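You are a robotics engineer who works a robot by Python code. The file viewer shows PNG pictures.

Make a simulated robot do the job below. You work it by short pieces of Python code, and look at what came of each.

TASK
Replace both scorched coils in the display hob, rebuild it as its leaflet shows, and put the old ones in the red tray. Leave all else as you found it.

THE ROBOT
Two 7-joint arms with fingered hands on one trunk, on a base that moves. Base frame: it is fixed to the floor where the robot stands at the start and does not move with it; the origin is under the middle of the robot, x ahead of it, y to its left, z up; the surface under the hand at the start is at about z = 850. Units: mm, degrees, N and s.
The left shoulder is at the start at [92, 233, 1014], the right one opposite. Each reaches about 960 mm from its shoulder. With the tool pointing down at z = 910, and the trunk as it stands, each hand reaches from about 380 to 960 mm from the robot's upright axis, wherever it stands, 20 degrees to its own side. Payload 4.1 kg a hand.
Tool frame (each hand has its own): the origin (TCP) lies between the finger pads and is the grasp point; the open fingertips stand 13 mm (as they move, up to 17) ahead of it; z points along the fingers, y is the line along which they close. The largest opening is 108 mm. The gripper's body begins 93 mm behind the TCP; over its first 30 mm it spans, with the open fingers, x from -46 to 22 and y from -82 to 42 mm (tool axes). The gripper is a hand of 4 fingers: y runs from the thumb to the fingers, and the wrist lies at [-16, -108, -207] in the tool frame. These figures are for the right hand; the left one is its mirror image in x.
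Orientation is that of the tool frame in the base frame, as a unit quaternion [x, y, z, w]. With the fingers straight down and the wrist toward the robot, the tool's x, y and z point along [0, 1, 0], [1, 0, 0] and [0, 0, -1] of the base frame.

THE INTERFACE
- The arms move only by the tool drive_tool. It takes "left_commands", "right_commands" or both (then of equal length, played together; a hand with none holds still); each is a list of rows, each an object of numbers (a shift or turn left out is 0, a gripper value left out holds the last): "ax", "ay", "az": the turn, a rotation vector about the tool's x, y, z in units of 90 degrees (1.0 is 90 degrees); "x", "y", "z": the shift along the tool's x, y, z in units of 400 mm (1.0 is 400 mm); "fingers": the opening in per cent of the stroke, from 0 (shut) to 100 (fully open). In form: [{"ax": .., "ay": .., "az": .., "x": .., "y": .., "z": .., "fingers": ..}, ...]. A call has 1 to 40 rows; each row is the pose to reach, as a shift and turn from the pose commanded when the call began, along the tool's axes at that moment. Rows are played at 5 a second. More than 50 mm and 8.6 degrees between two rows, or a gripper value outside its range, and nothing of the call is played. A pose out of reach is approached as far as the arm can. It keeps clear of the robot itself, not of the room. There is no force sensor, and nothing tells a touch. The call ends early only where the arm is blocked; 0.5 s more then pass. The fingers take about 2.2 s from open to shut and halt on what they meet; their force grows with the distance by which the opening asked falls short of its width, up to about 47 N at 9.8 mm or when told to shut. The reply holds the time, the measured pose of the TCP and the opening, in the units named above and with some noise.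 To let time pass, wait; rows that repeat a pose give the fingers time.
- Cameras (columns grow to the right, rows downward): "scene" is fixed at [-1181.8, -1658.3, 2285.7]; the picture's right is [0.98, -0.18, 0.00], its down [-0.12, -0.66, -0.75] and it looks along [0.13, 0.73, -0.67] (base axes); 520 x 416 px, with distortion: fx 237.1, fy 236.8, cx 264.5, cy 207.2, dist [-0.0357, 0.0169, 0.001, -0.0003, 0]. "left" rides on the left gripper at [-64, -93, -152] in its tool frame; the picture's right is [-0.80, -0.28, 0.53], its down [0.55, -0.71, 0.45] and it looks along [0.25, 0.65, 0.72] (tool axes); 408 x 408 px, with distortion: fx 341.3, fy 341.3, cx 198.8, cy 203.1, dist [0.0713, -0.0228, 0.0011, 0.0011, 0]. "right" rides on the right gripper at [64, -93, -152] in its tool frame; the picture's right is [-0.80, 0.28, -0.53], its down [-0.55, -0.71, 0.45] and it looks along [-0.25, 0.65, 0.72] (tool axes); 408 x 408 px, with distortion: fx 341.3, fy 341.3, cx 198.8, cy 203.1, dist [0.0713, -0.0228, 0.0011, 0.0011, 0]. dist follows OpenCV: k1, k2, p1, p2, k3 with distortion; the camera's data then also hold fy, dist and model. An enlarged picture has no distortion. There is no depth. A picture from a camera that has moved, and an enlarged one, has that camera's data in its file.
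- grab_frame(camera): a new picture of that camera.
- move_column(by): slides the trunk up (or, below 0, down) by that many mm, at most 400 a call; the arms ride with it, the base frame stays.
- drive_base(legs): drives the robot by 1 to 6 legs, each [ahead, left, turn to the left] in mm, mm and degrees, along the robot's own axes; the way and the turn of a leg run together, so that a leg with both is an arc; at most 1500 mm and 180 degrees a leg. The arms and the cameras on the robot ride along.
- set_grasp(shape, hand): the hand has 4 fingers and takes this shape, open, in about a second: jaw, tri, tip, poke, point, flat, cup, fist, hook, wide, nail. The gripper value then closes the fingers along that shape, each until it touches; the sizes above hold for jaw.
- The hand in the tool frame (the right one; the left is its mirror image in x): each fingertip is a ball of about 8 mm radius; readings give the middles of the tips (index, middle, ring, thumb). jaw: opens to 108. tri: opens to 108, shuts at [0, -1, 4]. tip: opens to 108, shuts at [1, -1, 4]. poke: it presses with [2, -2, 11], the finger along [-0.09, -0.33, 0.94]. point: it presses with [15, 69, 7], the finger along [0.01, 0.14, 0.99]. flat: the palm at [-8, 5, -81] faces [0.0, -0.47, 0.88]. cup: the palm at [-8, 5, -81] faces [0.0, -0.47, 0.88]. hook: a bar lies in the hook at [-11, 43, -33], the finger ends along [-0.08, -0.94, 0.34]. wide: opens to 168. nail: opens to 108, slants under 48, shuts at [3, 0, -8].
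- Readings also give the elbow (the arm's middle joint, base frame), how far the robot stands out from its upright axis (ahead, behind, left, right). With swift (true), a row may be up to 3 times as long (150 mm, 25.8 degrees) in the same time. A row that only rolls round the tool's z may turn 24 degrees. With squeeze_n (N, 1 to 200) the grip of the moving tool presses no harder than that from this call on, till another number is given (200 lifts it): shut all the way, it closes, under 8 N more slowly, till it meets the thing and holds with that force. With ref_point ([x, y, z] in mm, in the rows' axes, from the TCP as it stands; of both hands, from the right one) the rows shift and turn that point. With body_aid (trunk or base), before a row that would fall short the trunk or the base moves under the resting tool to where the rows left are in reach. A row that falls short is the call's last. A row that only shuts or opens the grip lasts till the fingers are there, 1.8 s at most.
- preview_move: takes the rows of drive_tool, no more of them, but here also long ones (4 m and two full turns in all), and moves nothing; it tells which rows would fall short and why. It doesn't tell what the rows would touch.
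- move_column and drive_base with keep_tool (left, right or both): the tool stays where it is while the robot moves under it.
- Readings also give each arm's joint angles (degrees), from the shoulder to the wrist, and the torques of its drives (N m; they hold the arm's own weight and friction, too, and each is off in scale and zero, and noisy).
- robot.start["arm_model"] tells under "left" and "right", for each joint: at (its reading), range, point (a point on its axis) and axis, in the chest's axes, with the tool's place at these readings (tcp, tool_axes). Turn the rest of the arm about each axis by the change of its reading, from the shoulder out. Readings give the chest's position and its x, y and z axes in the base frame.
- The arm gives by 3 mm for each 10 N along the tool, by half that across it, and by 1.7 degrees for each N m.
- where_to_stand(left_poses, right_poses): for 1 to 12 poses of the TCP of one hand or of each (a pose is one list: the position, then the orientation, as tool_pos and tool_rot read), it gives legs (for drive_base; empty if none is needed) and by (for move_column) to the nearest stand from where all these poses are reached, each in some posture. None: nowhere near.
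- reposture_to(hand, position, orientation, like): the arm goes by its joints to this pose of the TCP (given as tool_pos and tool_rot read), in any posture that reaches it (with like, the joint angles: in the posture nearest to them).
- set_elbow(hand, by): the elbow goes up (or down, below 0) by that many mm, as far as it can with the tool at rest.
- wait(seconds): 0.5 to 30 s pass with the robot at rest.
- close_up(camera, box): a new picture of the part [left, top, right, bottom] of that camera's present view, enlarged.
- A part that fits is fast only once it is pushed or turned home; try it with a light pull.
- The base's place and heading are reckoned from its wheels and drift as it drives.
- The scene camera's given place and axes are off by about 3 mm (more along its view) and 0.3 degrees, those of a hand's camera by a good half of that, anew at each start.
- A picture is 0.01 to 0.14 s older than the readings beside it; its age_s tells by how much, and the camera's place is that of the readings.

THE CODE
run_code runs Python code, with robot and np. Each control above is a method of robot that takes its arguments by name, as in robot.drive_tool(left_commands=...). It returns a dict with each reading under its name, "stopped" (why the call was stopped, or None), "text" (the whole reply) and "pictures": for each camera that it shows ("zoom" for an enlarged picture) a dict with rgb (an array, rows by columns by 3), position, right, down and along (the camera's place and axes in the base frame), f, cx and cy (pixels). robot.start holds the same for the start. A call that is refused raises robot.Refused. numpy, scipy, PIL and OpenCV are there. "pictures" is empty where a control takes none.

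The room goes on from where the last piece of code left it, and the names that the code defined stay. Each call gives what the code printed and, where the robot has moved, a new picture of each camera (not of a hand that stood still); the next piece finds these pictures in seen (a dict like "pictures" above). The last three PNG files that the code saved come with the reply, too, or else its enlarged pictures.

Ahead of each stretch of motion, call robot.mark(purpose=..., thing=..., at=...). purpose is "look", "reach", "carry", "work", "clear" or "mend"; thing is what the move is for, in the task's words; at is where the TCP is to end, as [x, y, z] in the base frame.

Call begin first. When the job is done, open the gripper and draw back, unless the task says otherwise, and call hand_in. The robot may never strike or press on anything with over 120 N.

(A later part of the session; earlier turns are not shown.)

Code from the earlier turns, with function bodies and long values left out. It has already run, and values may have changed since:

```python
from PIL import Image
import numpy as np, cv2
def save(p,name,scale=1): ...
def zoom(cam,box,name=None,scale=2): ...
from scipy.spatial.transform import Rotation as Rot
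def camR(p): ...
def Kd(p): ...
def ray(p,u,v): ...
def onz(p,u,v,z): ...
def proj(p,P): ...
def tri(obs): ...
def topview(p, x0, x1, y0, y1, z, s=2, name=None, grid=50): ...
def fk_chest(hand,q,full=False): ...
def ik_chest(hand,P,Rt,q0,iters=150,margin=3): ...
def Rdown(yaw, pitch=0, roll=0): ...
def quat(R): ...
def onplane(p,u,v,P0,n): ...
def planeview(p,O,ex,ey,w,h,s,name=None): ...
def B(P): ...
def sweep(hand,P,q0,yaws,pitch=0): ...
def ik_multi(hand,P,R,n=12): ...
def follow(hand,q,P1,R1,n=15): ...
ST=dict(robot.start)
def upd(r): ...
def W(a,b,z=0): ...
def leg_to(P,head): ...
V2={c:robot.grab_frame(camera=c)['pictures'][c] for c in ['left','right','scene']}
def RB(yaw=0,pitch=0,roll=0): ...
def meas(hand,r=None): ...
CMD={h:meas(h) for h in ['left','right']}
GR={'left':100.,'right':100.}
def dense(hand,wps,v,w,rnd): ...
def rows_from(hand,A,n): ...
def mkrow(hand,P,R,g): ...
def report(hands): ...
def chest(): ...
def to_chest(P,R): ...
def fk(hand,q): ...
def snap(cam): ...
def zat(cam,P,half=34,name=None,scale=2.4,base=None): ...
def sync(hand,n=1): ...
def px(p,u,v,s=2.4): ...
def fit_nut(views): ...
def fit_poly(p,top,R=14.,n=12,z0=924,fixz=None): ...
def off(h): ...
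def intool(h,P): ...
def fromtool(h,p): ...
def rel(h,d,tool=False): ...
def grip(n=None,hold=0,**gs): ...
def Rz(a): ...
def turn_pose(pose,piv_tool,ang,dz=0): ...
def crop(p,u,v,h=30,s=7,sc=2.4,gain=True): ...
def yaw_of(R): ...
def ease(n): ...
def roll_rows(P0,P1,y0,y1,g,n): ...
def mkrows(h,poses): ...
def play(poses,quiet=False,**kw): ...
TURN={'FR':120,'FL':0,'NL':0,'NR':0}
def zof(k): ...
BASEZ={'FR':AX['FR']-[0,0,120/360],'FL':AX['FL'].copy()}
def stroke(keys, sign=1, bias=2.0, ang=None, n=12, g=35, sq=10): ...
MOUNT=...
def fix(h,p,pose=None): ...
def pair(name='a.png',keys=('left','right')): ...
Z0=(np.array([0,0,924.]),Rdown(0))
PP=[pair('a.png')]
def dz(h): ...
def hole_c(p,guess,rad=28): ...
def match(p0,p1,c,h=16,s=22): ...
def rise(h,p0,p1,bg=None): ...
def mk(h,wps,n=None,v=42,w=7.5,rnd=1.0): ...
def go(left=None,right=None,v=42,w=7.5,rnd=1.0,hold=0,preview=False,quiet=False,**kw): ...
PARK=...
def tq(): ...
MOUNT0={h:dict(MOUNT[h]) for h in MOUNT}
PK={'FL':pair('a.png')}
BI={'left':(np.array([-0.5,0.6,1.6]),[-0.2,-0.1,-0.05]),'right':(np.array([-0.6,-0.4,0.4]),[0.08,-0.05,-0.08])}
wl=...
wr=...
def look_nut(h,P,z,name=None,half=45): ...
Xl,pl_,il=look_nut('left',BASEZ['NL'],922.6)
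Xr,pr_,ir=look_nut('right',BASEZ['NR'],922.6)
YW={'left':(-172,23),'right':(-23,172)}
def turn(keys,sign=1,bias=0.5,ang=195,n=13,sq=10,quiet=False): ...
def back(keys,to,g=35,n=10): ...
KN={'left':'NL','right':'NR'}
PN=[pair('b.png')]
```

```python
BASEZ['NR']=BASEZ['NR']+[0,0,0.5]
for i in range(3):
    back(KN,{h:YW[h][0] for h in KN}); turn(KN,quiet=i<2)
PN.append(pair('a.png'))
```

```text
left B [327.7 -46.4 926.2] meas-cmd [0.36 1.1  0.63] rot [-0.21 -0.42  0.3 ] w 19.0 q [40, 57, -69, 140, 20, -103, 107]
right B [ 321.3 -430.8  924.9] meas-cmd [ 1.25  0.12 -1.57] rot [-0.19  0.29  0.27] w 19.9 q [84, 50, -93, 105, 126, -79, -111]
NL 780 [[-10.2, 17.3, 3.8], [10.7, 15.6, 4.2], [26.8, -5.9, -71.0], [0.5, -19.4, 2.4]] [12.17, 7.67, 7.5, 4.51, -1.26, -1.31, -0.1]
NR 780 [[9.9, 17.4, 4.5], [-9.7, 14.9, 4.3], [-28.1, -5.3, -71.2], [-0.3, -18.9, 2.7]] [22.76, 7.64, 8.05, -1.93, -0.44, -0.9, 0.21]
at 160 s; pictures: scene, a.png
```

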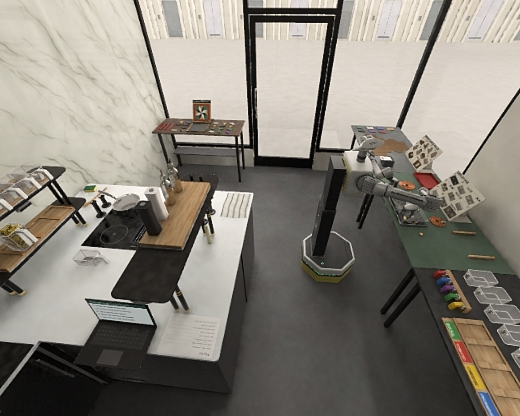

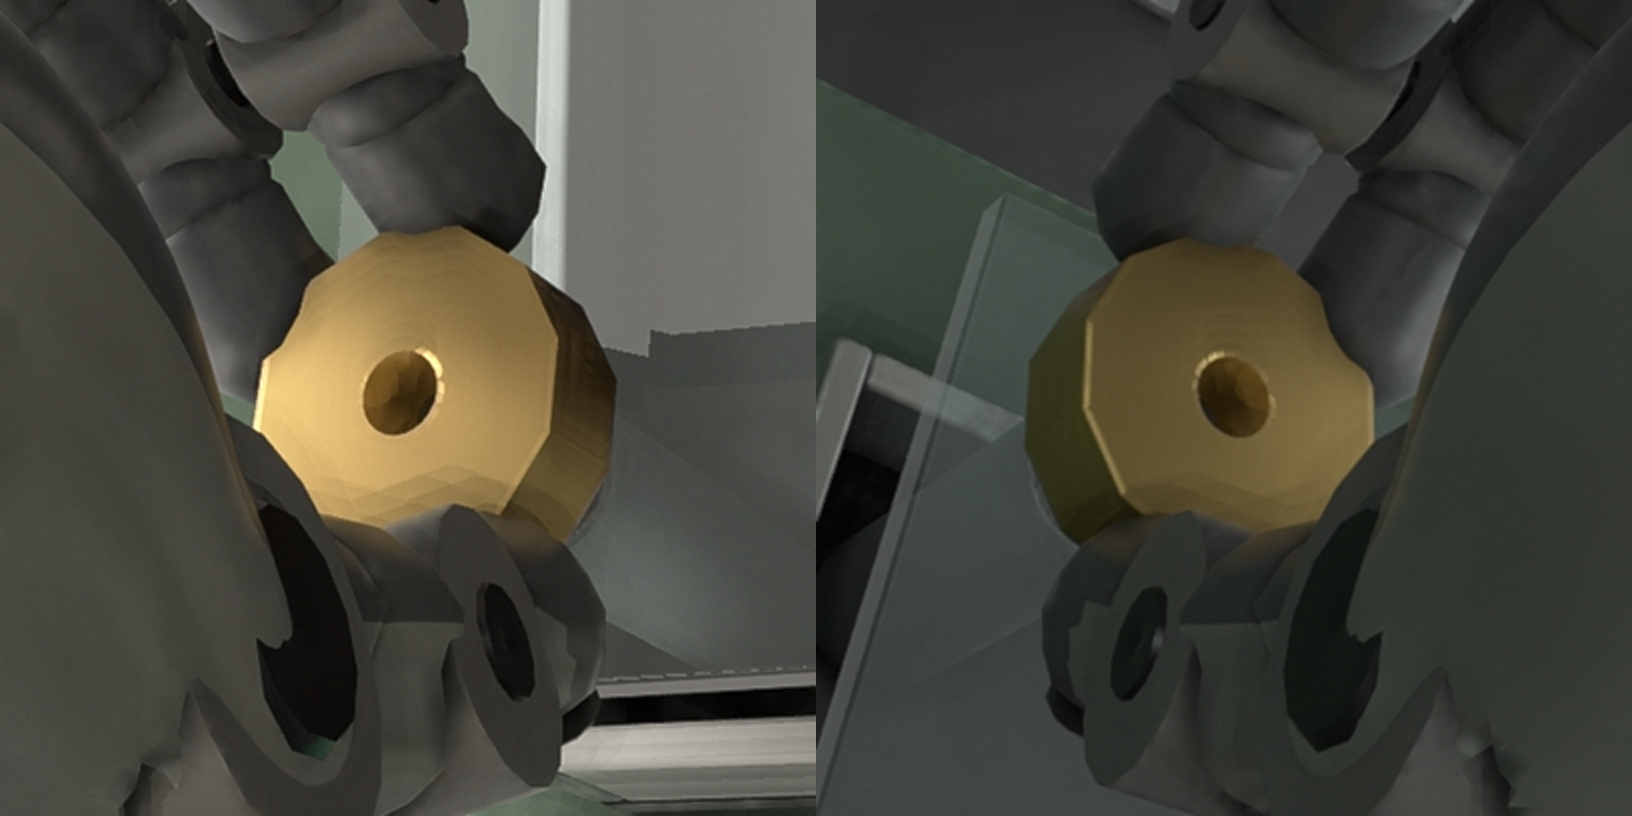

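```python
for i in range(3):
    back(KN,{h:YW[h][0] for h in KN}); turn(KN,quiet=True)
PN.append(pair(None))
back(KN,{h:YW[h][0] for h in KN}); turn(KN,bias=3.0)
PN.append(pair('a.png'))
print(rise('right',PN[-2]['right'],PN[-1]['right'],(25,185)),rise('left',PN[-2]['left'],PN[-1]['left'],(325,172)))
```

```text
left B [327.8 -46.3 929.4] meas-cmd [ 0.46  1.2  -0.83] rot [-0.57  0.04 -0.19] w 18.4 q [42, 58, -70, 141, 22, -102, 108]
right B [ 320.4 -431.7  931.1] meas-cmd [ 0.15 -0.58 -0.03] rot [0.   0.   0.37] w 19.5 q [97, 45, -127, 89, -36, 69, 37]
NL 1560 [[-9.9, 16.4, 4.5], [9.5, 16.8, 4.2], [28.3, -3.9, -71.2], [1.1, -18.6, 3.4]] [11.59, 5.94, 7.9, 5.04, -1.05, -0.47, 0.0]
NR 1560 [[10.2, 15.6, 3.8], [-9.0, 16.2, 3.6], [-27.1, -4.4, -70.5], [-0.7, -19.5, 2.8]] [22.36, 7.04, 5.31, -3.53, 0.76, 0.77, 0.14]
(3.42, 0.99) (-0.46, 0.99)
at 198 s; pictures: scene, right, left, a.png
```

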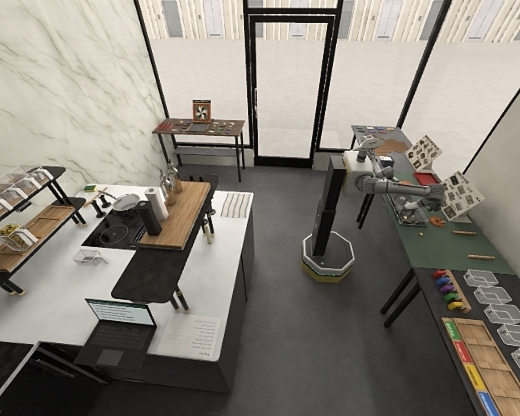

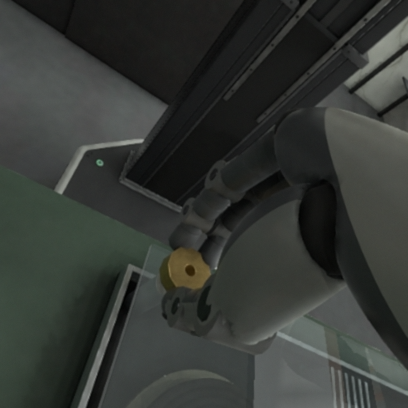

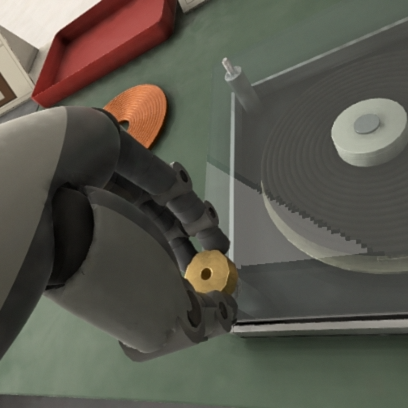

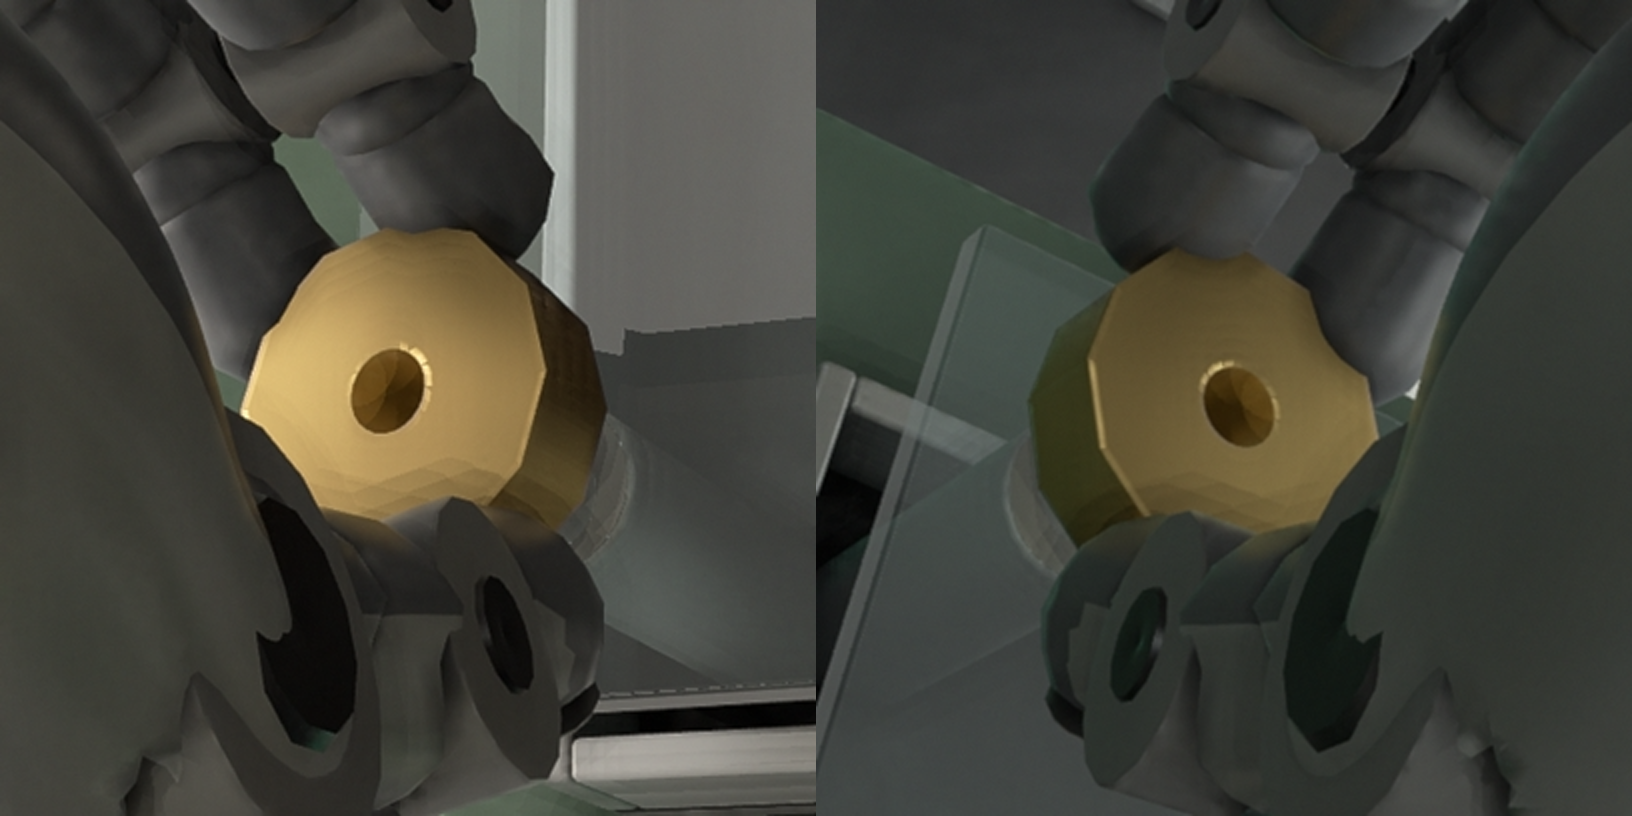

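```python
robot.mark(purpose='carry',thing='near nuts',at=PARK['NL'].tolist())
go(left=[(rel('left',[0,0,5]),None,None,3),(rel('left',[0,0,28]),None,None,12)],right=[(rel('right',[0,0,5]),None,None,3),(rel('right',[0,0,28]),None,None,12)],rnd=0.5)
PU2=pair('a.png')
wl=[(np.r_[PARK['NL'][:2],960],RB(-10)),(PARK['NL']+[0,0,20],RB(-30)),(PARK['NL']+[0,0,3],None,None,10),(PARK['NL']+[0,0,-0.3],None,None,3)]
wr=[(np.r_[PARK['NR'][:2],960],RB(85)),(PARK['NR']+[0,0,20],RB(45)),(PARK['NR']+[0,0,3],None,None,10),(PARK['NR']+[0,0,-0.3],None,None,3)]
go(left=wl,right=wr,preview=True,w=8.2)
print(ST['right_elbow'],ST['text'][-600:])
```

```text
left B [329.4 -47.3 958.1] meas-cmd [ 1.76 -0.2  -0.13] rot [-0.17  0.15 -0.27] w 18.1 q [44, 59, -67, 144, 26, -105, 107]
right B [ 321.2 -429.9  959.6] meas-cmd [1.45 1.02 0.47] rot [-0.16  0.03  0.27] w 18.6 q [100, 46, -126, 90, -36, 71, 38]
21 rows; every row is in reach
[95.2, -687.4, 1369.8] -27.1, -4.4, -70.5], [-0.7, -19.5, 2.8]]
right_joint angles: [99.6, 46.3, -126.3, 90.3, -35.7, 71.2, 38.2]
right_joint torques: [21.95, 6.4, 5.96, -3.41, 0.76, 0.68, 0.04]
right_elbow: [95.2, -687.4, 1369.8]
left joints allow a turn about the tool's z of: [290.0, -50.0]
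right joints allow a turn about the tool's z of: [230.0, -310.0]
trunk travel left (down, up): [-764.0, 176.0]
robot x, y, heading: [-231.2, -215.9, -14.7]
stands out: [685.0, 289.0, 591.0, 459.0]
chest position: [-226.3, -213.4, 1257.3]
chest axes: [[0.9675, -0.2529, -0.0042], [0.2529, 0.9675, -0.0005], [0.0041, -0.0006, 1.0]]
at 201 s; pictures: scene, right, left, a.png
```

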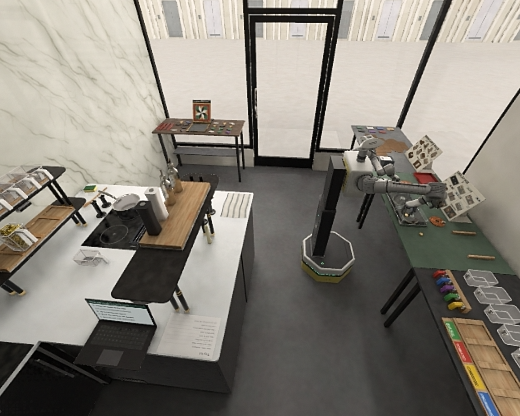

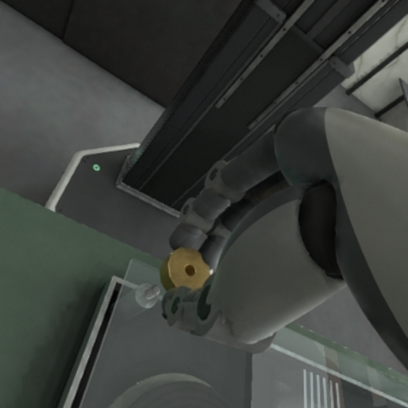

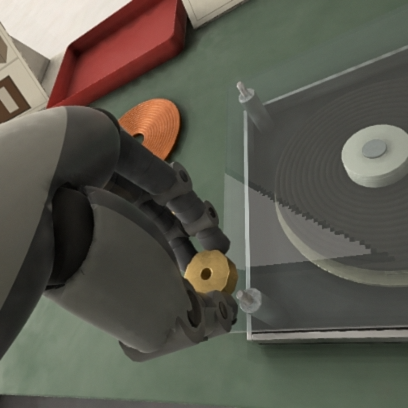

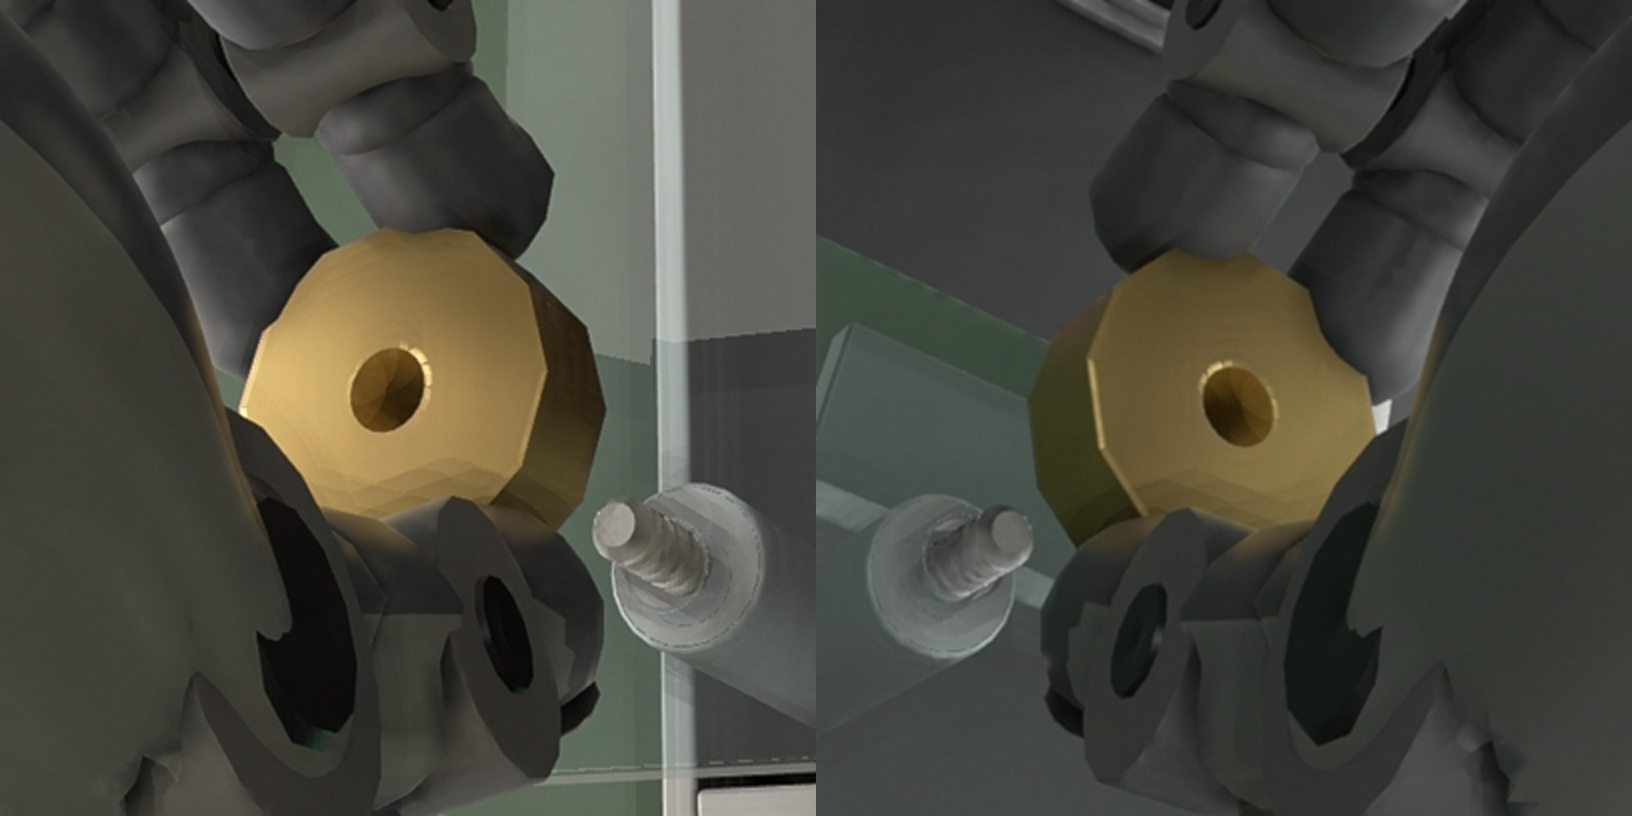

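```python
STUD={k:np.r_[BASEZ[k][:2],918.5] for k in BASEZ}
CAL=[]
def cal(h,name,P,half=34):
    base=fix(h,snap(h)); u,v=proj(base,P)[0]
    if not (5<u<403 and 5<v<403): return None
    p=fix(h,zat(h,P,half,base=base)); p['name']=name; CAL.append(p); return p
def sheet(ps,name,s=1.3,cols=3,marks=None):
    ims=[]
    for i,p in enumerate(ps):
        im=cv2.resize(p['rgb'],None,fx=s,fy=s,interpolation=cv2.INTER_CUBIC)
        cv2.putText(im,'%s %s'%(p.get('hand',''),p.get('name','')),(5,15),0,0.5,(255,255,0),1)
        if marks:
            for P in marks[i]:
                u,v=(proj(p,P)[0]+0.5)*s-0.5; cv2.drawMarker(im,(int(round(u)),int(round(v))),(255,0,0),0,10,1)
        ims.append(im)
    while len(ims)%cols: ims.append(np.zeros_like(ims[0]))
    Image.fromarray(np.vstack([np.hstack(ims[i:i+cols]) for i in range(0,len(ims),cols)])).save(name)
cal('left','FL',STUD['FL']); cal('left','NL',STUD['NL']); cal('left','capL',W(420,-131,900)); cal('right','NR',STUD['NR'])
go(left=wl,right=wr,w=8.2); tq(); pair('a.png')
robot.mark(purpose='clear',thing='near nuts',at=rel('left',[0,0,1]).tolist())
play({h:[(rel(h,[0,0,0.8]),CMD[h][1],36)]*3 for h in ('left','right')})
pk=pair('b.png'); PK['NL']=pk['left']; PK['NR']=pk['right']
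for h,k in KN.items():
    c,ax=hole_c(PK[k],(204,202)); print(k,B(onz(PK[k],*c,863.3)),B(PARK[k]))
for h in ('left','right'):
    for k in STUD: cal(h,k,STUD[k])
print([(p['hand'],p['name']) for p in CAL])
```

```text
left B [349.7  56.2 863.5] meas-cmd [0.56 0.65 0.9 ] rot [ 0.11  0.04 -0.17] w 18.7 q [33, 80, -70, 124, 30, -33, 49]
right B [ 351.1 -544.9  864.5] meas-cmd [1.66 0.26 1.13] rot [ 0.1  -0.06  0.21] w 20.2 q [77, 76, -125, 112, -17, -7, 100]
left [9.02, 8.72, 6.64, 3.64, -0.39, 0.81, 0.0]
right [13.75, 7.76, 5.05, -0.43, -0.24, 0.01, 0.02]
left B [349.4  56.3 863.2] meas-cmd [ 0.26  0.85 -0.2 ] rot [ 0.11  0.04 -0.12] w 35.4 q [33, 80, -70, 124, 30, -33, 50]
right B [ 350.7 -545.   864.3] meas-cmd [1.26 0.26 0.13] rot [0.11 0.2  0.21] w 39.3 q [77, 76, -125, 112, -17, -8, 100]
NL [348.4  55.6 863.3] [349.4  55.5 862.9]
NR [ 350.3 -545.6  863.3] [ 349.5 -545.5  863.7]
[('left', 'FL'), ('left', 'NL'), ('left', 'capL'), ('right', 'NR'), ('left', 'FL'), ('left', 'NL'), ('right', 'FR'), ('right', 'NR')]
at 207 s; pictures: scene, right, left, a.png, b.png
```

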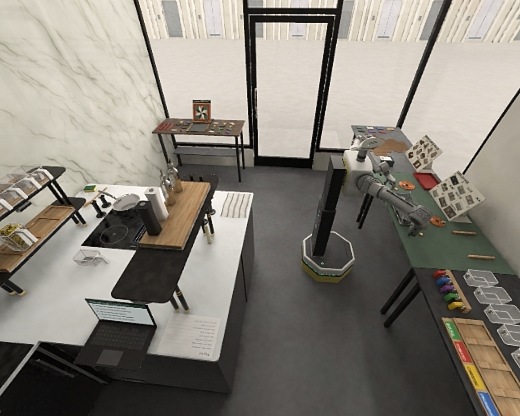

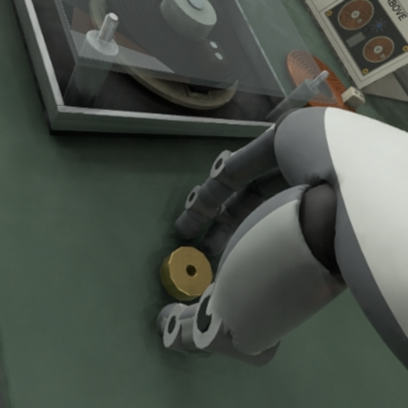

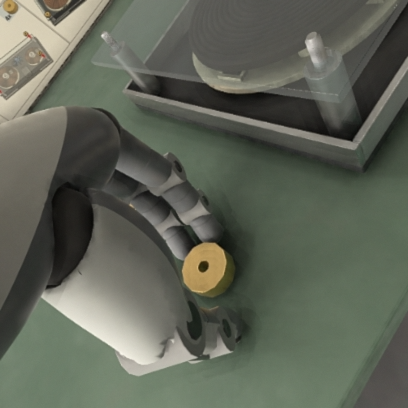

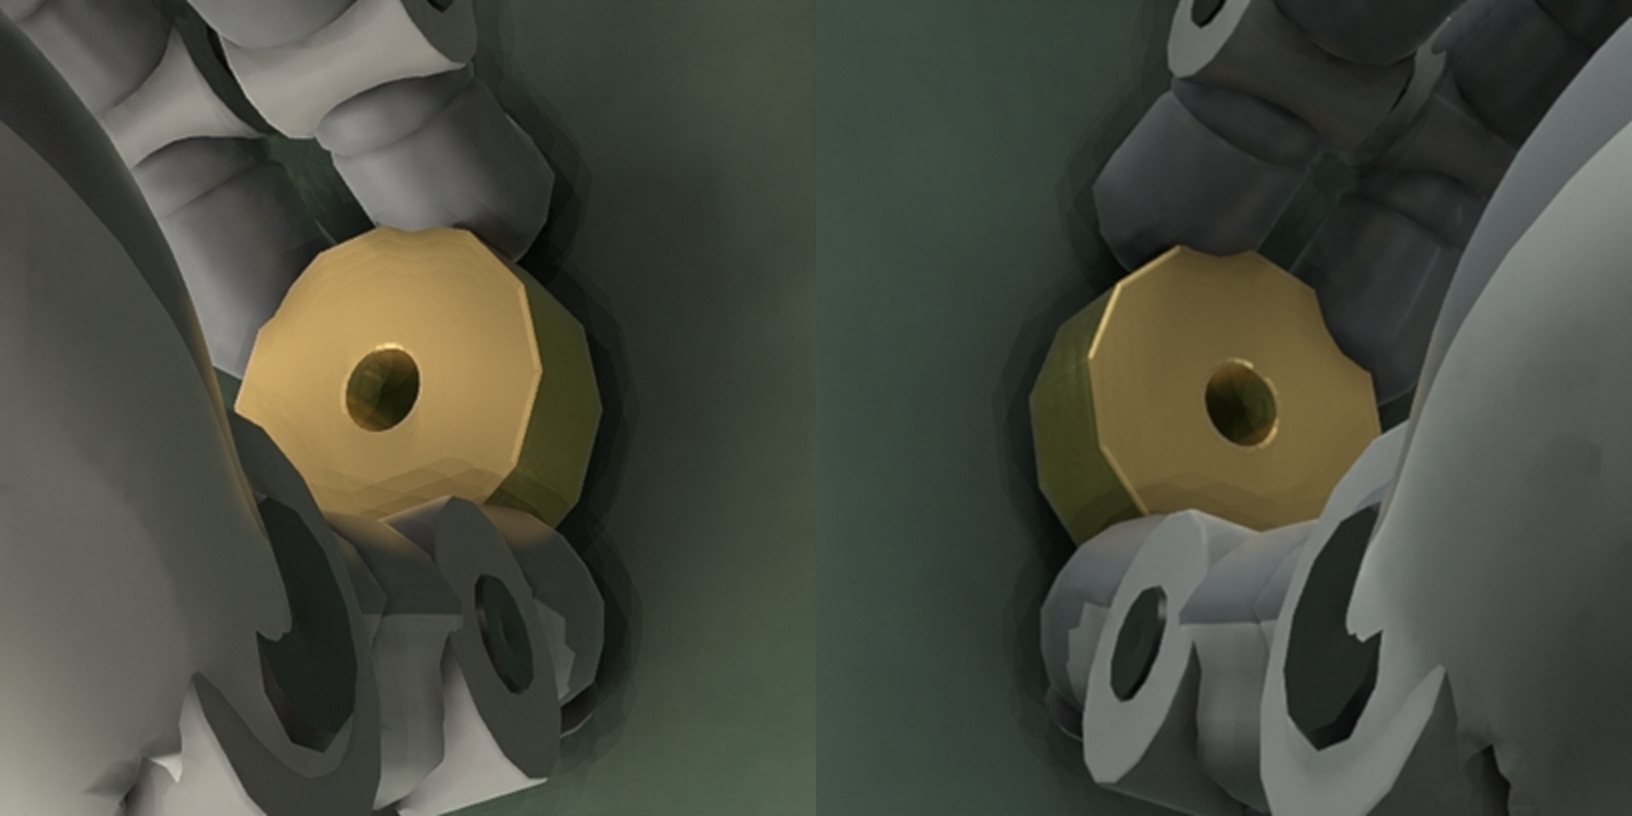

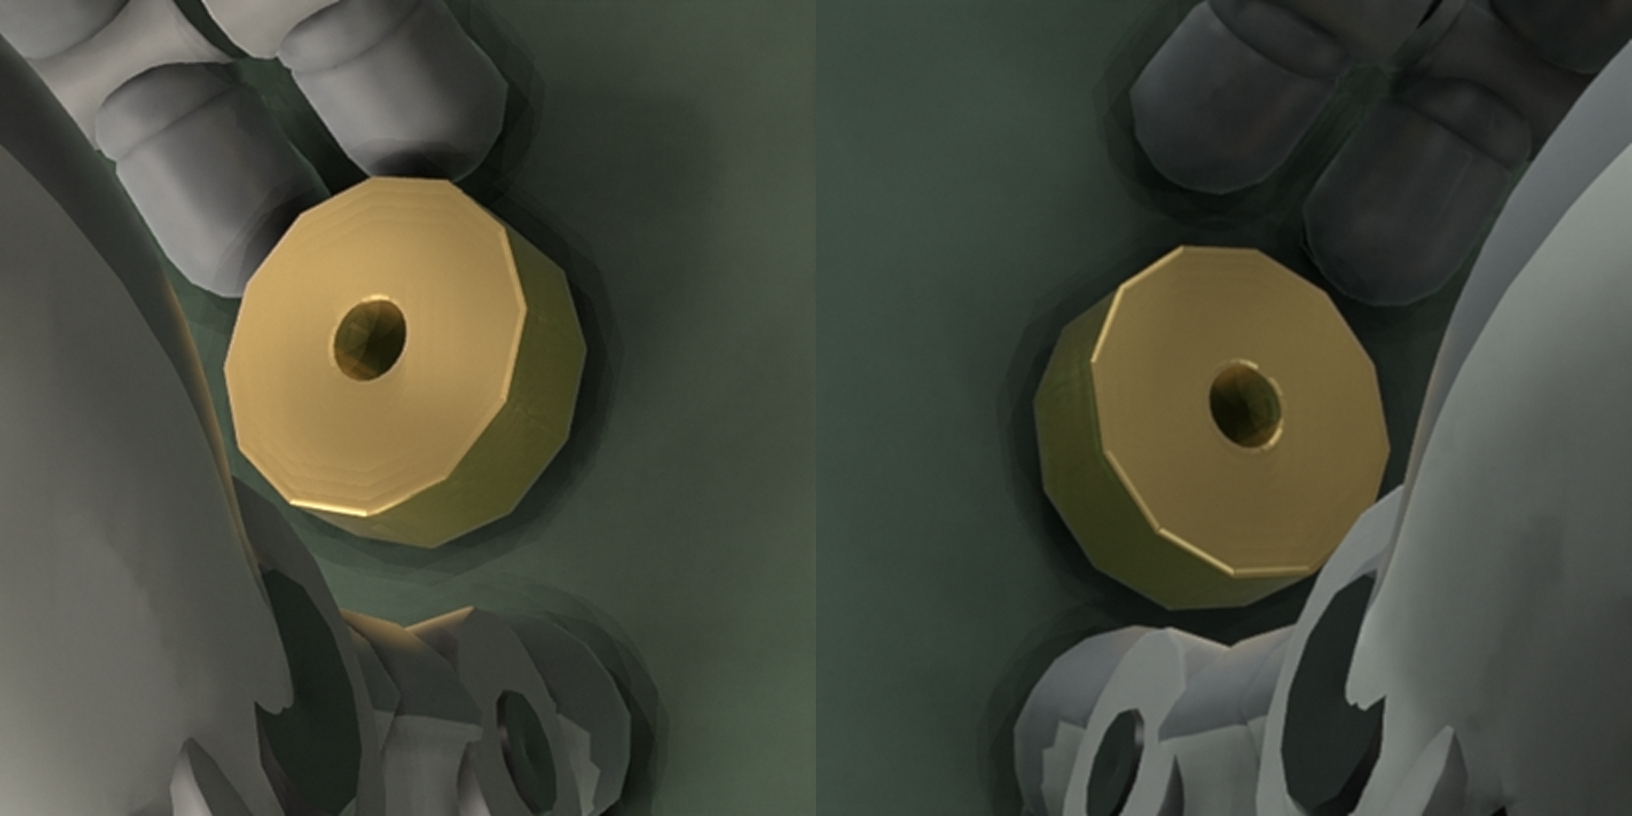

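```python
sheet(CAL,'a.png',s=1,cols=4,marks=[[STUD.get(p['name'],W(420,-131,900))] for p in CAL])
zoom('left',[80,0,408,200],'b.png',3); zoom('right',[0,0,330,200],'c.png',3);
```

```text
at 207 s; pictures: a.png, b.png, c.png
```

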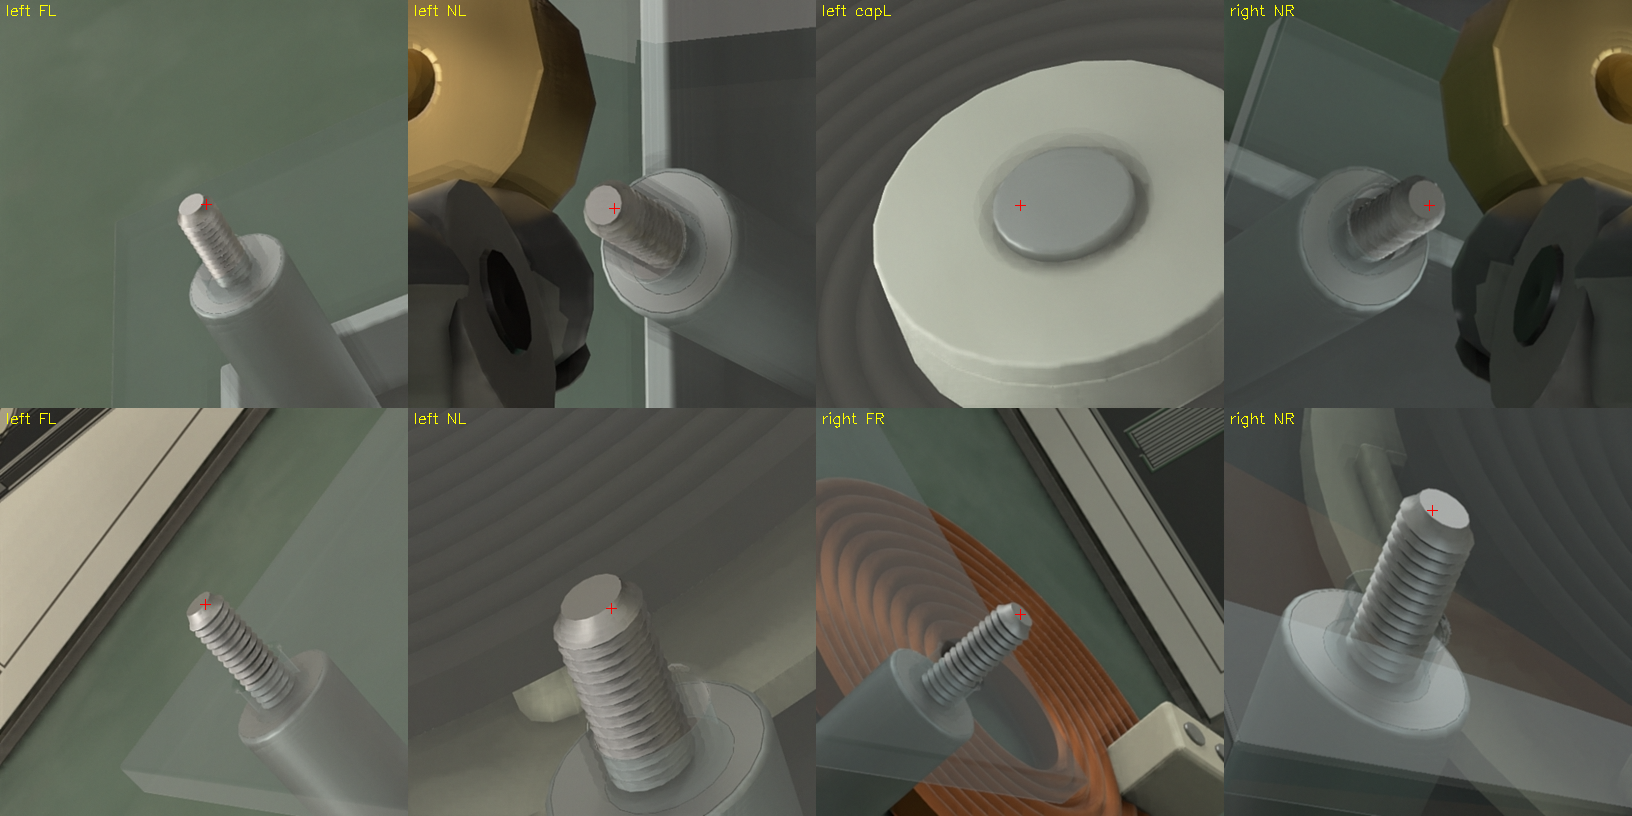

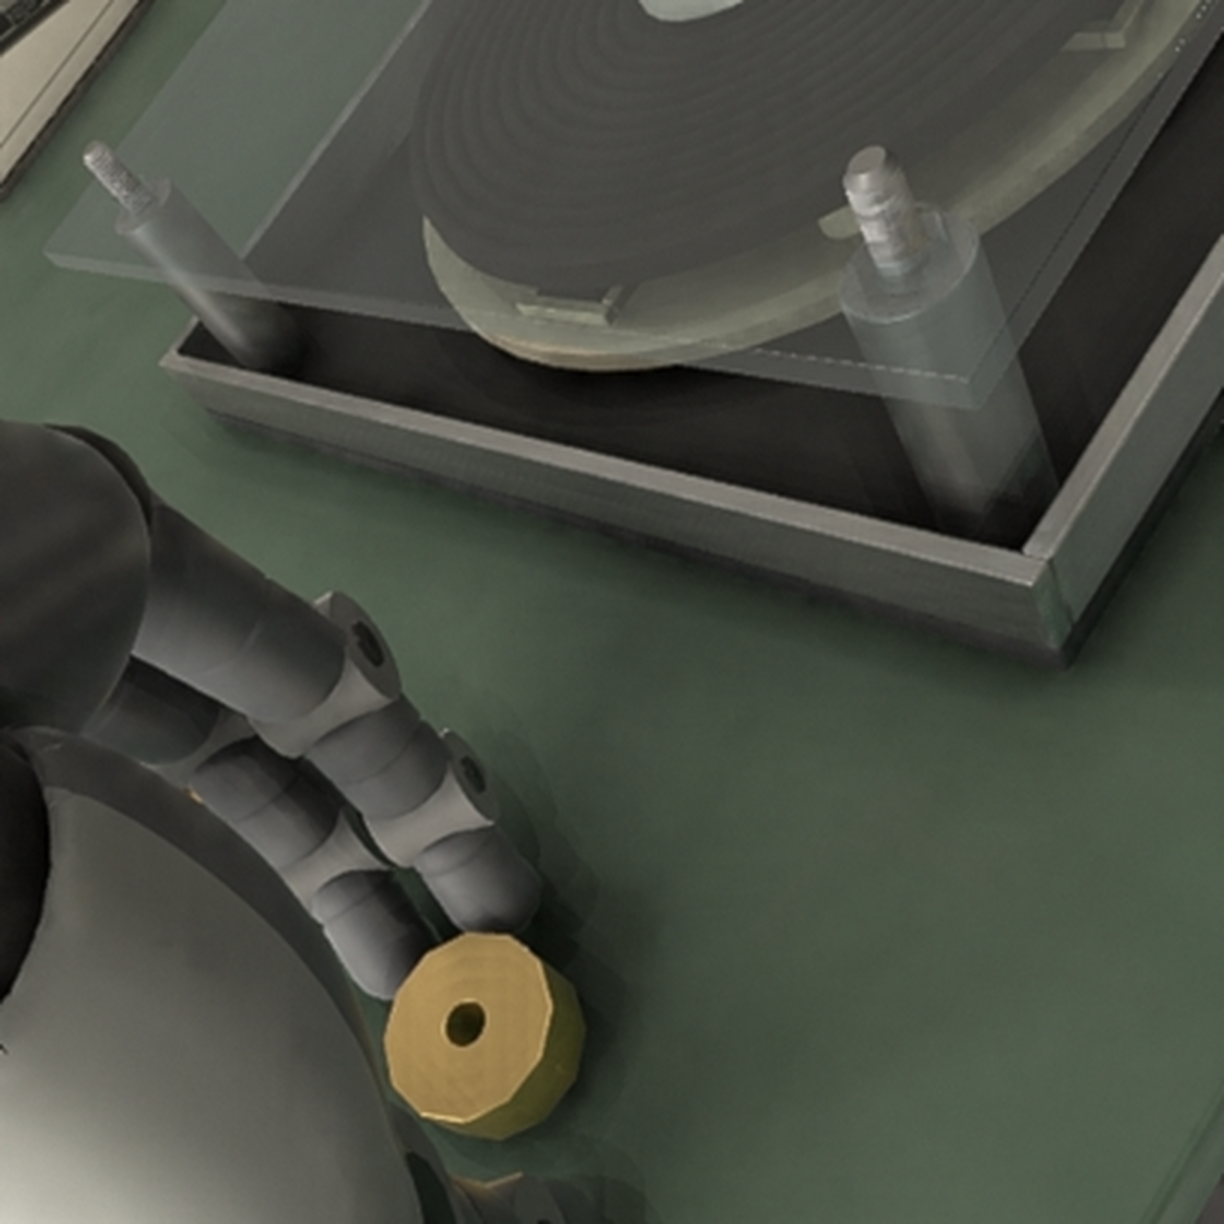

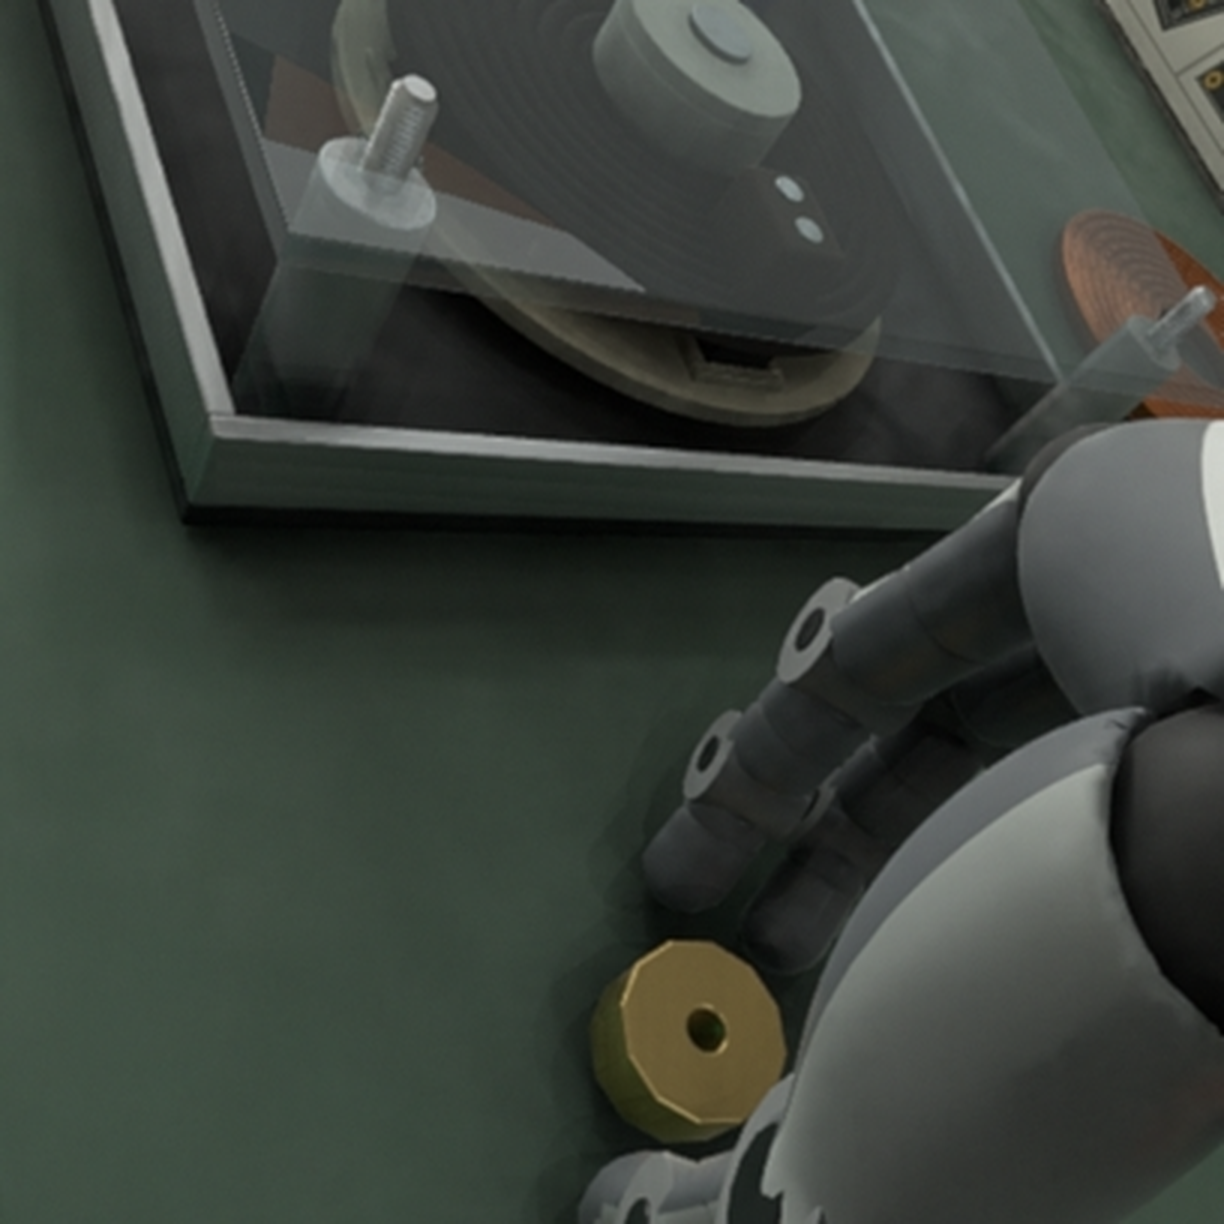

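```python
def test(hand,stand,seq,q0=None,dzc=0):
    c,C=chest(); x,y,hd=ST['robot x, y, heading']; c2=c+(W(*stand)-[x,y,0])+[0,0,dzc]
    q=np.array(q0 if q0 is not None else ST[hand+'_joint angles'],float)
    for nm,a,b,z,yaw in seq:
        q2,ok=follow(hand,q,C.T@(W(a,b,z)-c2),C.T@RB(yaw),n=25)
        print('  ',hand,nm,ok,q2.round().astype(int).tolist())
        if ok: q=q2
print(B([*ST['robot x, y, heading'][:2],0]))
stand=(-75,-215)
test('right',stand,[('knob hover',413,-240,1000,30),('knob',413,-240,925,30),('batten hi',775,-624,960,30),('batten',775,-624,890,30),('capR',413,-360,900,45),('blk tang',413,-403,890,0),('new small',686,-391,865,65)],q0=[50,50,-70,120,35,-70,60])
test('left',stand,[('capL',416,-135,900,-45),('blkL rad',416,-175,890,-90),('tray',850,270,880,15),('tray side',800,230,880,-70),('blkS rad',413,-403,890,-90),('tray',845,135,880,5),('newL',537,123,865,-153),('blkL rad',416,-175,890,-90),('newS',686,-391,865,-25),('blkS',413,-403,890,-90),('blkL tang',416,-175,890,0),('tray',823,221,880,15),('newL tang',537,123,865,-63)])
```

```text
[-170.7 -266.3    0. ]
   right knob hover True [56, 44, -69, 139, 34, -86, 71]
   right knob True [49, 42, -75, 133, 23, -80, 69]
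   right batten hi True [72, 41, -59, 29, 101, -54, -37]
   right batten False [71, 36, -46, 21, 91, -57, -43]
   right capR True [42, 64, -72, 134, 31, -52, 46]
   right blk tang True [31, 55, -66, 137, 12, -86, 83]
   right new small True [65, 41, -71, 65, 103, -46, -40]
   left capL True [47, 53, -76, 133, 28, -60, 52]
   left blkL rad True [69, 51, -91, 122, 71, -35, -3]
   left tray False [68, 37, -82, 29, 89, -34, 16]
   left tray side False [70, 30, -34, 12, 91, -80, -89]
   left blkS rad True [73, 19, -87, 101, 64, -42, 12]
   left tray False [73, 23, -85, 16, 94, -36, 10]
   left newL True [67, 50, -78, 66, 118, -94, -127]
   left blkL rad True [68, 51, -90, 122, 71, -35, -3]
   left newS True [72, -2, -78, 43, 47, -47, 48]
   left blkS True [72, 19, -86, 101, 64, -43, 11]
   left blkL tang True [42, 32, -74, 128, 11, -101, 90]
   left tray False [70, 33, -93, 25, 90, -34, 30]
   left newL tang True [61, 73, -85, 99, 111, -31, -42]
at 207 s; pictures: none, as the robot has not moved
```

```python
for stand,dzc in [((-35,-215),0)]:
    print(stand,dzc)
    test('right',stand,[('knob hover',413,-240,1000,40),('knob',413,-240,925,40),('batten hi',780,-624,960,40),('batten',780,-624,890,40),('knob',413,-240,925,30),('batten',780,-624,890,30),('capR',413,-360,900,55),('blk rad',413,-403,890,90),('blk tang',413,-403,890,0),('new small',686,-391,865,65)],q0=[50,50,-70,120,35,-70,60],dzc=dzc)
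    test('left',stand,[('capL',416,-135,900,-55),('blkL rad',416,-175,890,-90),('tray',845,265,880,15),('tray side',800,230,880,-30),('blkS rad',413,-403,890,-90),('tray',845,135,880,5),('newL',537,123,865,-153),('blkL rad',416,-175,890,-90),('newS',686,-391,865,-25),('blkS',413,-403,890,-90),('blkL tang',416,-175,890,0),('tray',823,221,880,15),('newL tang',537,123,865,-63)],dzc=dzc)
topview(V2['right'],400,900,-1100,-500,870,s=1.6,name='a.png');
```

```text
(-35, -215) 0
   right knob hover False [27, 13, -39, 141, 23, -112, 27]
   right knob True [47, 44, -76, 139, 22, -77, 62]
   right batten hi True [68, 50, -62, 45, 106, -55, -41]
   right batten True [66, 41, -58, 30, 107, -55, -52]
   right knob True [49, 42, -79, 139, 18, -84, 74]
   right batten True [64, 48, -69, 47, 104, -43, -29]
   right capR True [44, 68, -78, 139, 32, -46, 40]
   right blk rad True [68, 73, -97, 131, 86, -27, -26]
   right blk tang True [88, 56, -139, 141, 2, -71, 138]
   right new small True [79, 46, -117, 64, -11, 29, 95]
   left capL True [47, 56, -79, 137, 29, -56, 45]
   left blkL rad True [66, 53, -91, 128, 61, -37, 5]
   left tray False [69, 30, -83, 12, 95, -36, 12]
   left tray side False [68, 34, -42, 11, 92, -55, -55]
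   left blkS rad True [70, 19, -87, 108, 56, -46, 19]
   left tray True [66, 36, -72, 42, 63, -41, 35]
   left newL True [55, 54, -61, 80, 109, -99, -118]
   left blkL rad True [45, 47, -65, 128, 64, -58, -7]
   left newS True [61, -2, -60, 56, 26, -60, 45]
   left blkS True [55, 14, -71, 107, 53, -63, 6]
   left blkL tang True [25, 21, -63, 130, -4, -109, 71]
   left tray True [56, 35, -40, 41, 40, -51, 31]
   left newL tang True [25, 65, -35, 107, 85, -55, -32]
at 207 s; pictures: a.png
```

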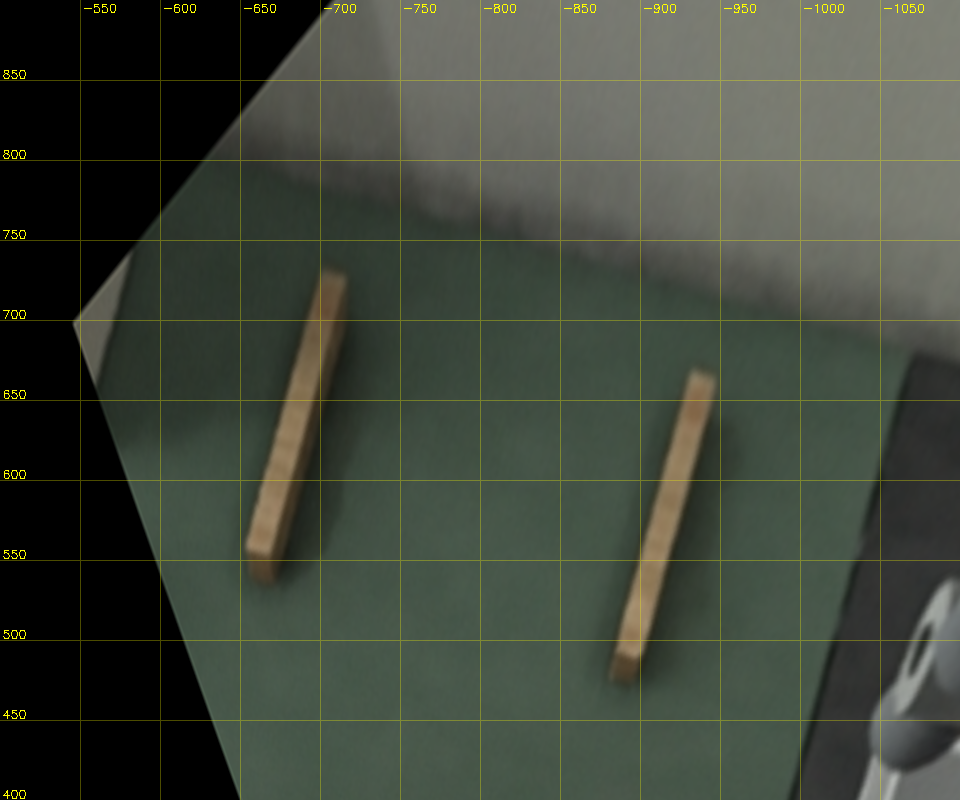

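```python
HC=np.mean([STUD[k] for k in STUD],0); print(B(HC))
KNOB=np.r_[HC[:2],935]
wl=[(rel('left',[0,0,25])+CMD['left'][1]@[0,2,0],None,42,15),(W(370,55,985),RB(-50),60)]
wr=[(rel('right',[0,0,25]),None,42,15),(rel('right',[0,0,125]),RB(40),50),(KNOB+[0,0,55],RB(15),58)]
assert go(left=wl,right=wr,preview=True)
robot.mark(purpose='reach',thing='glass knob',at=KNOB.tolist())
go(left=wl,right=wr)
K1=fix('right',zat('right',KNOB-[0,0,8],55,'a.png',base=fix('right',snap('right'))))
K1l=fix('left',zoom('left',[0,0,408,408],'b.png',2.4))
```

```text
[ 416.  -241.3  918.5]
14 rows; every row is in reach
left B [369.2  54.7 984.2] meas-cmd [-0.82 -0.11 -0.8 ] rot [-0.03  0.11 -0.01] w 64.4 q [62, 91, -79, 128, 81, -31, 4]
right B [ 417.2 -239.6  989.5] meas-cmd [ 1.61  1.33 -0.5 ] rot [0.   0.   0.19] w 61.2 q [104, 36, -117, 120, 40, -54, 116]
at 211 s; pictures: scene, right, left, a.png, b.png
```

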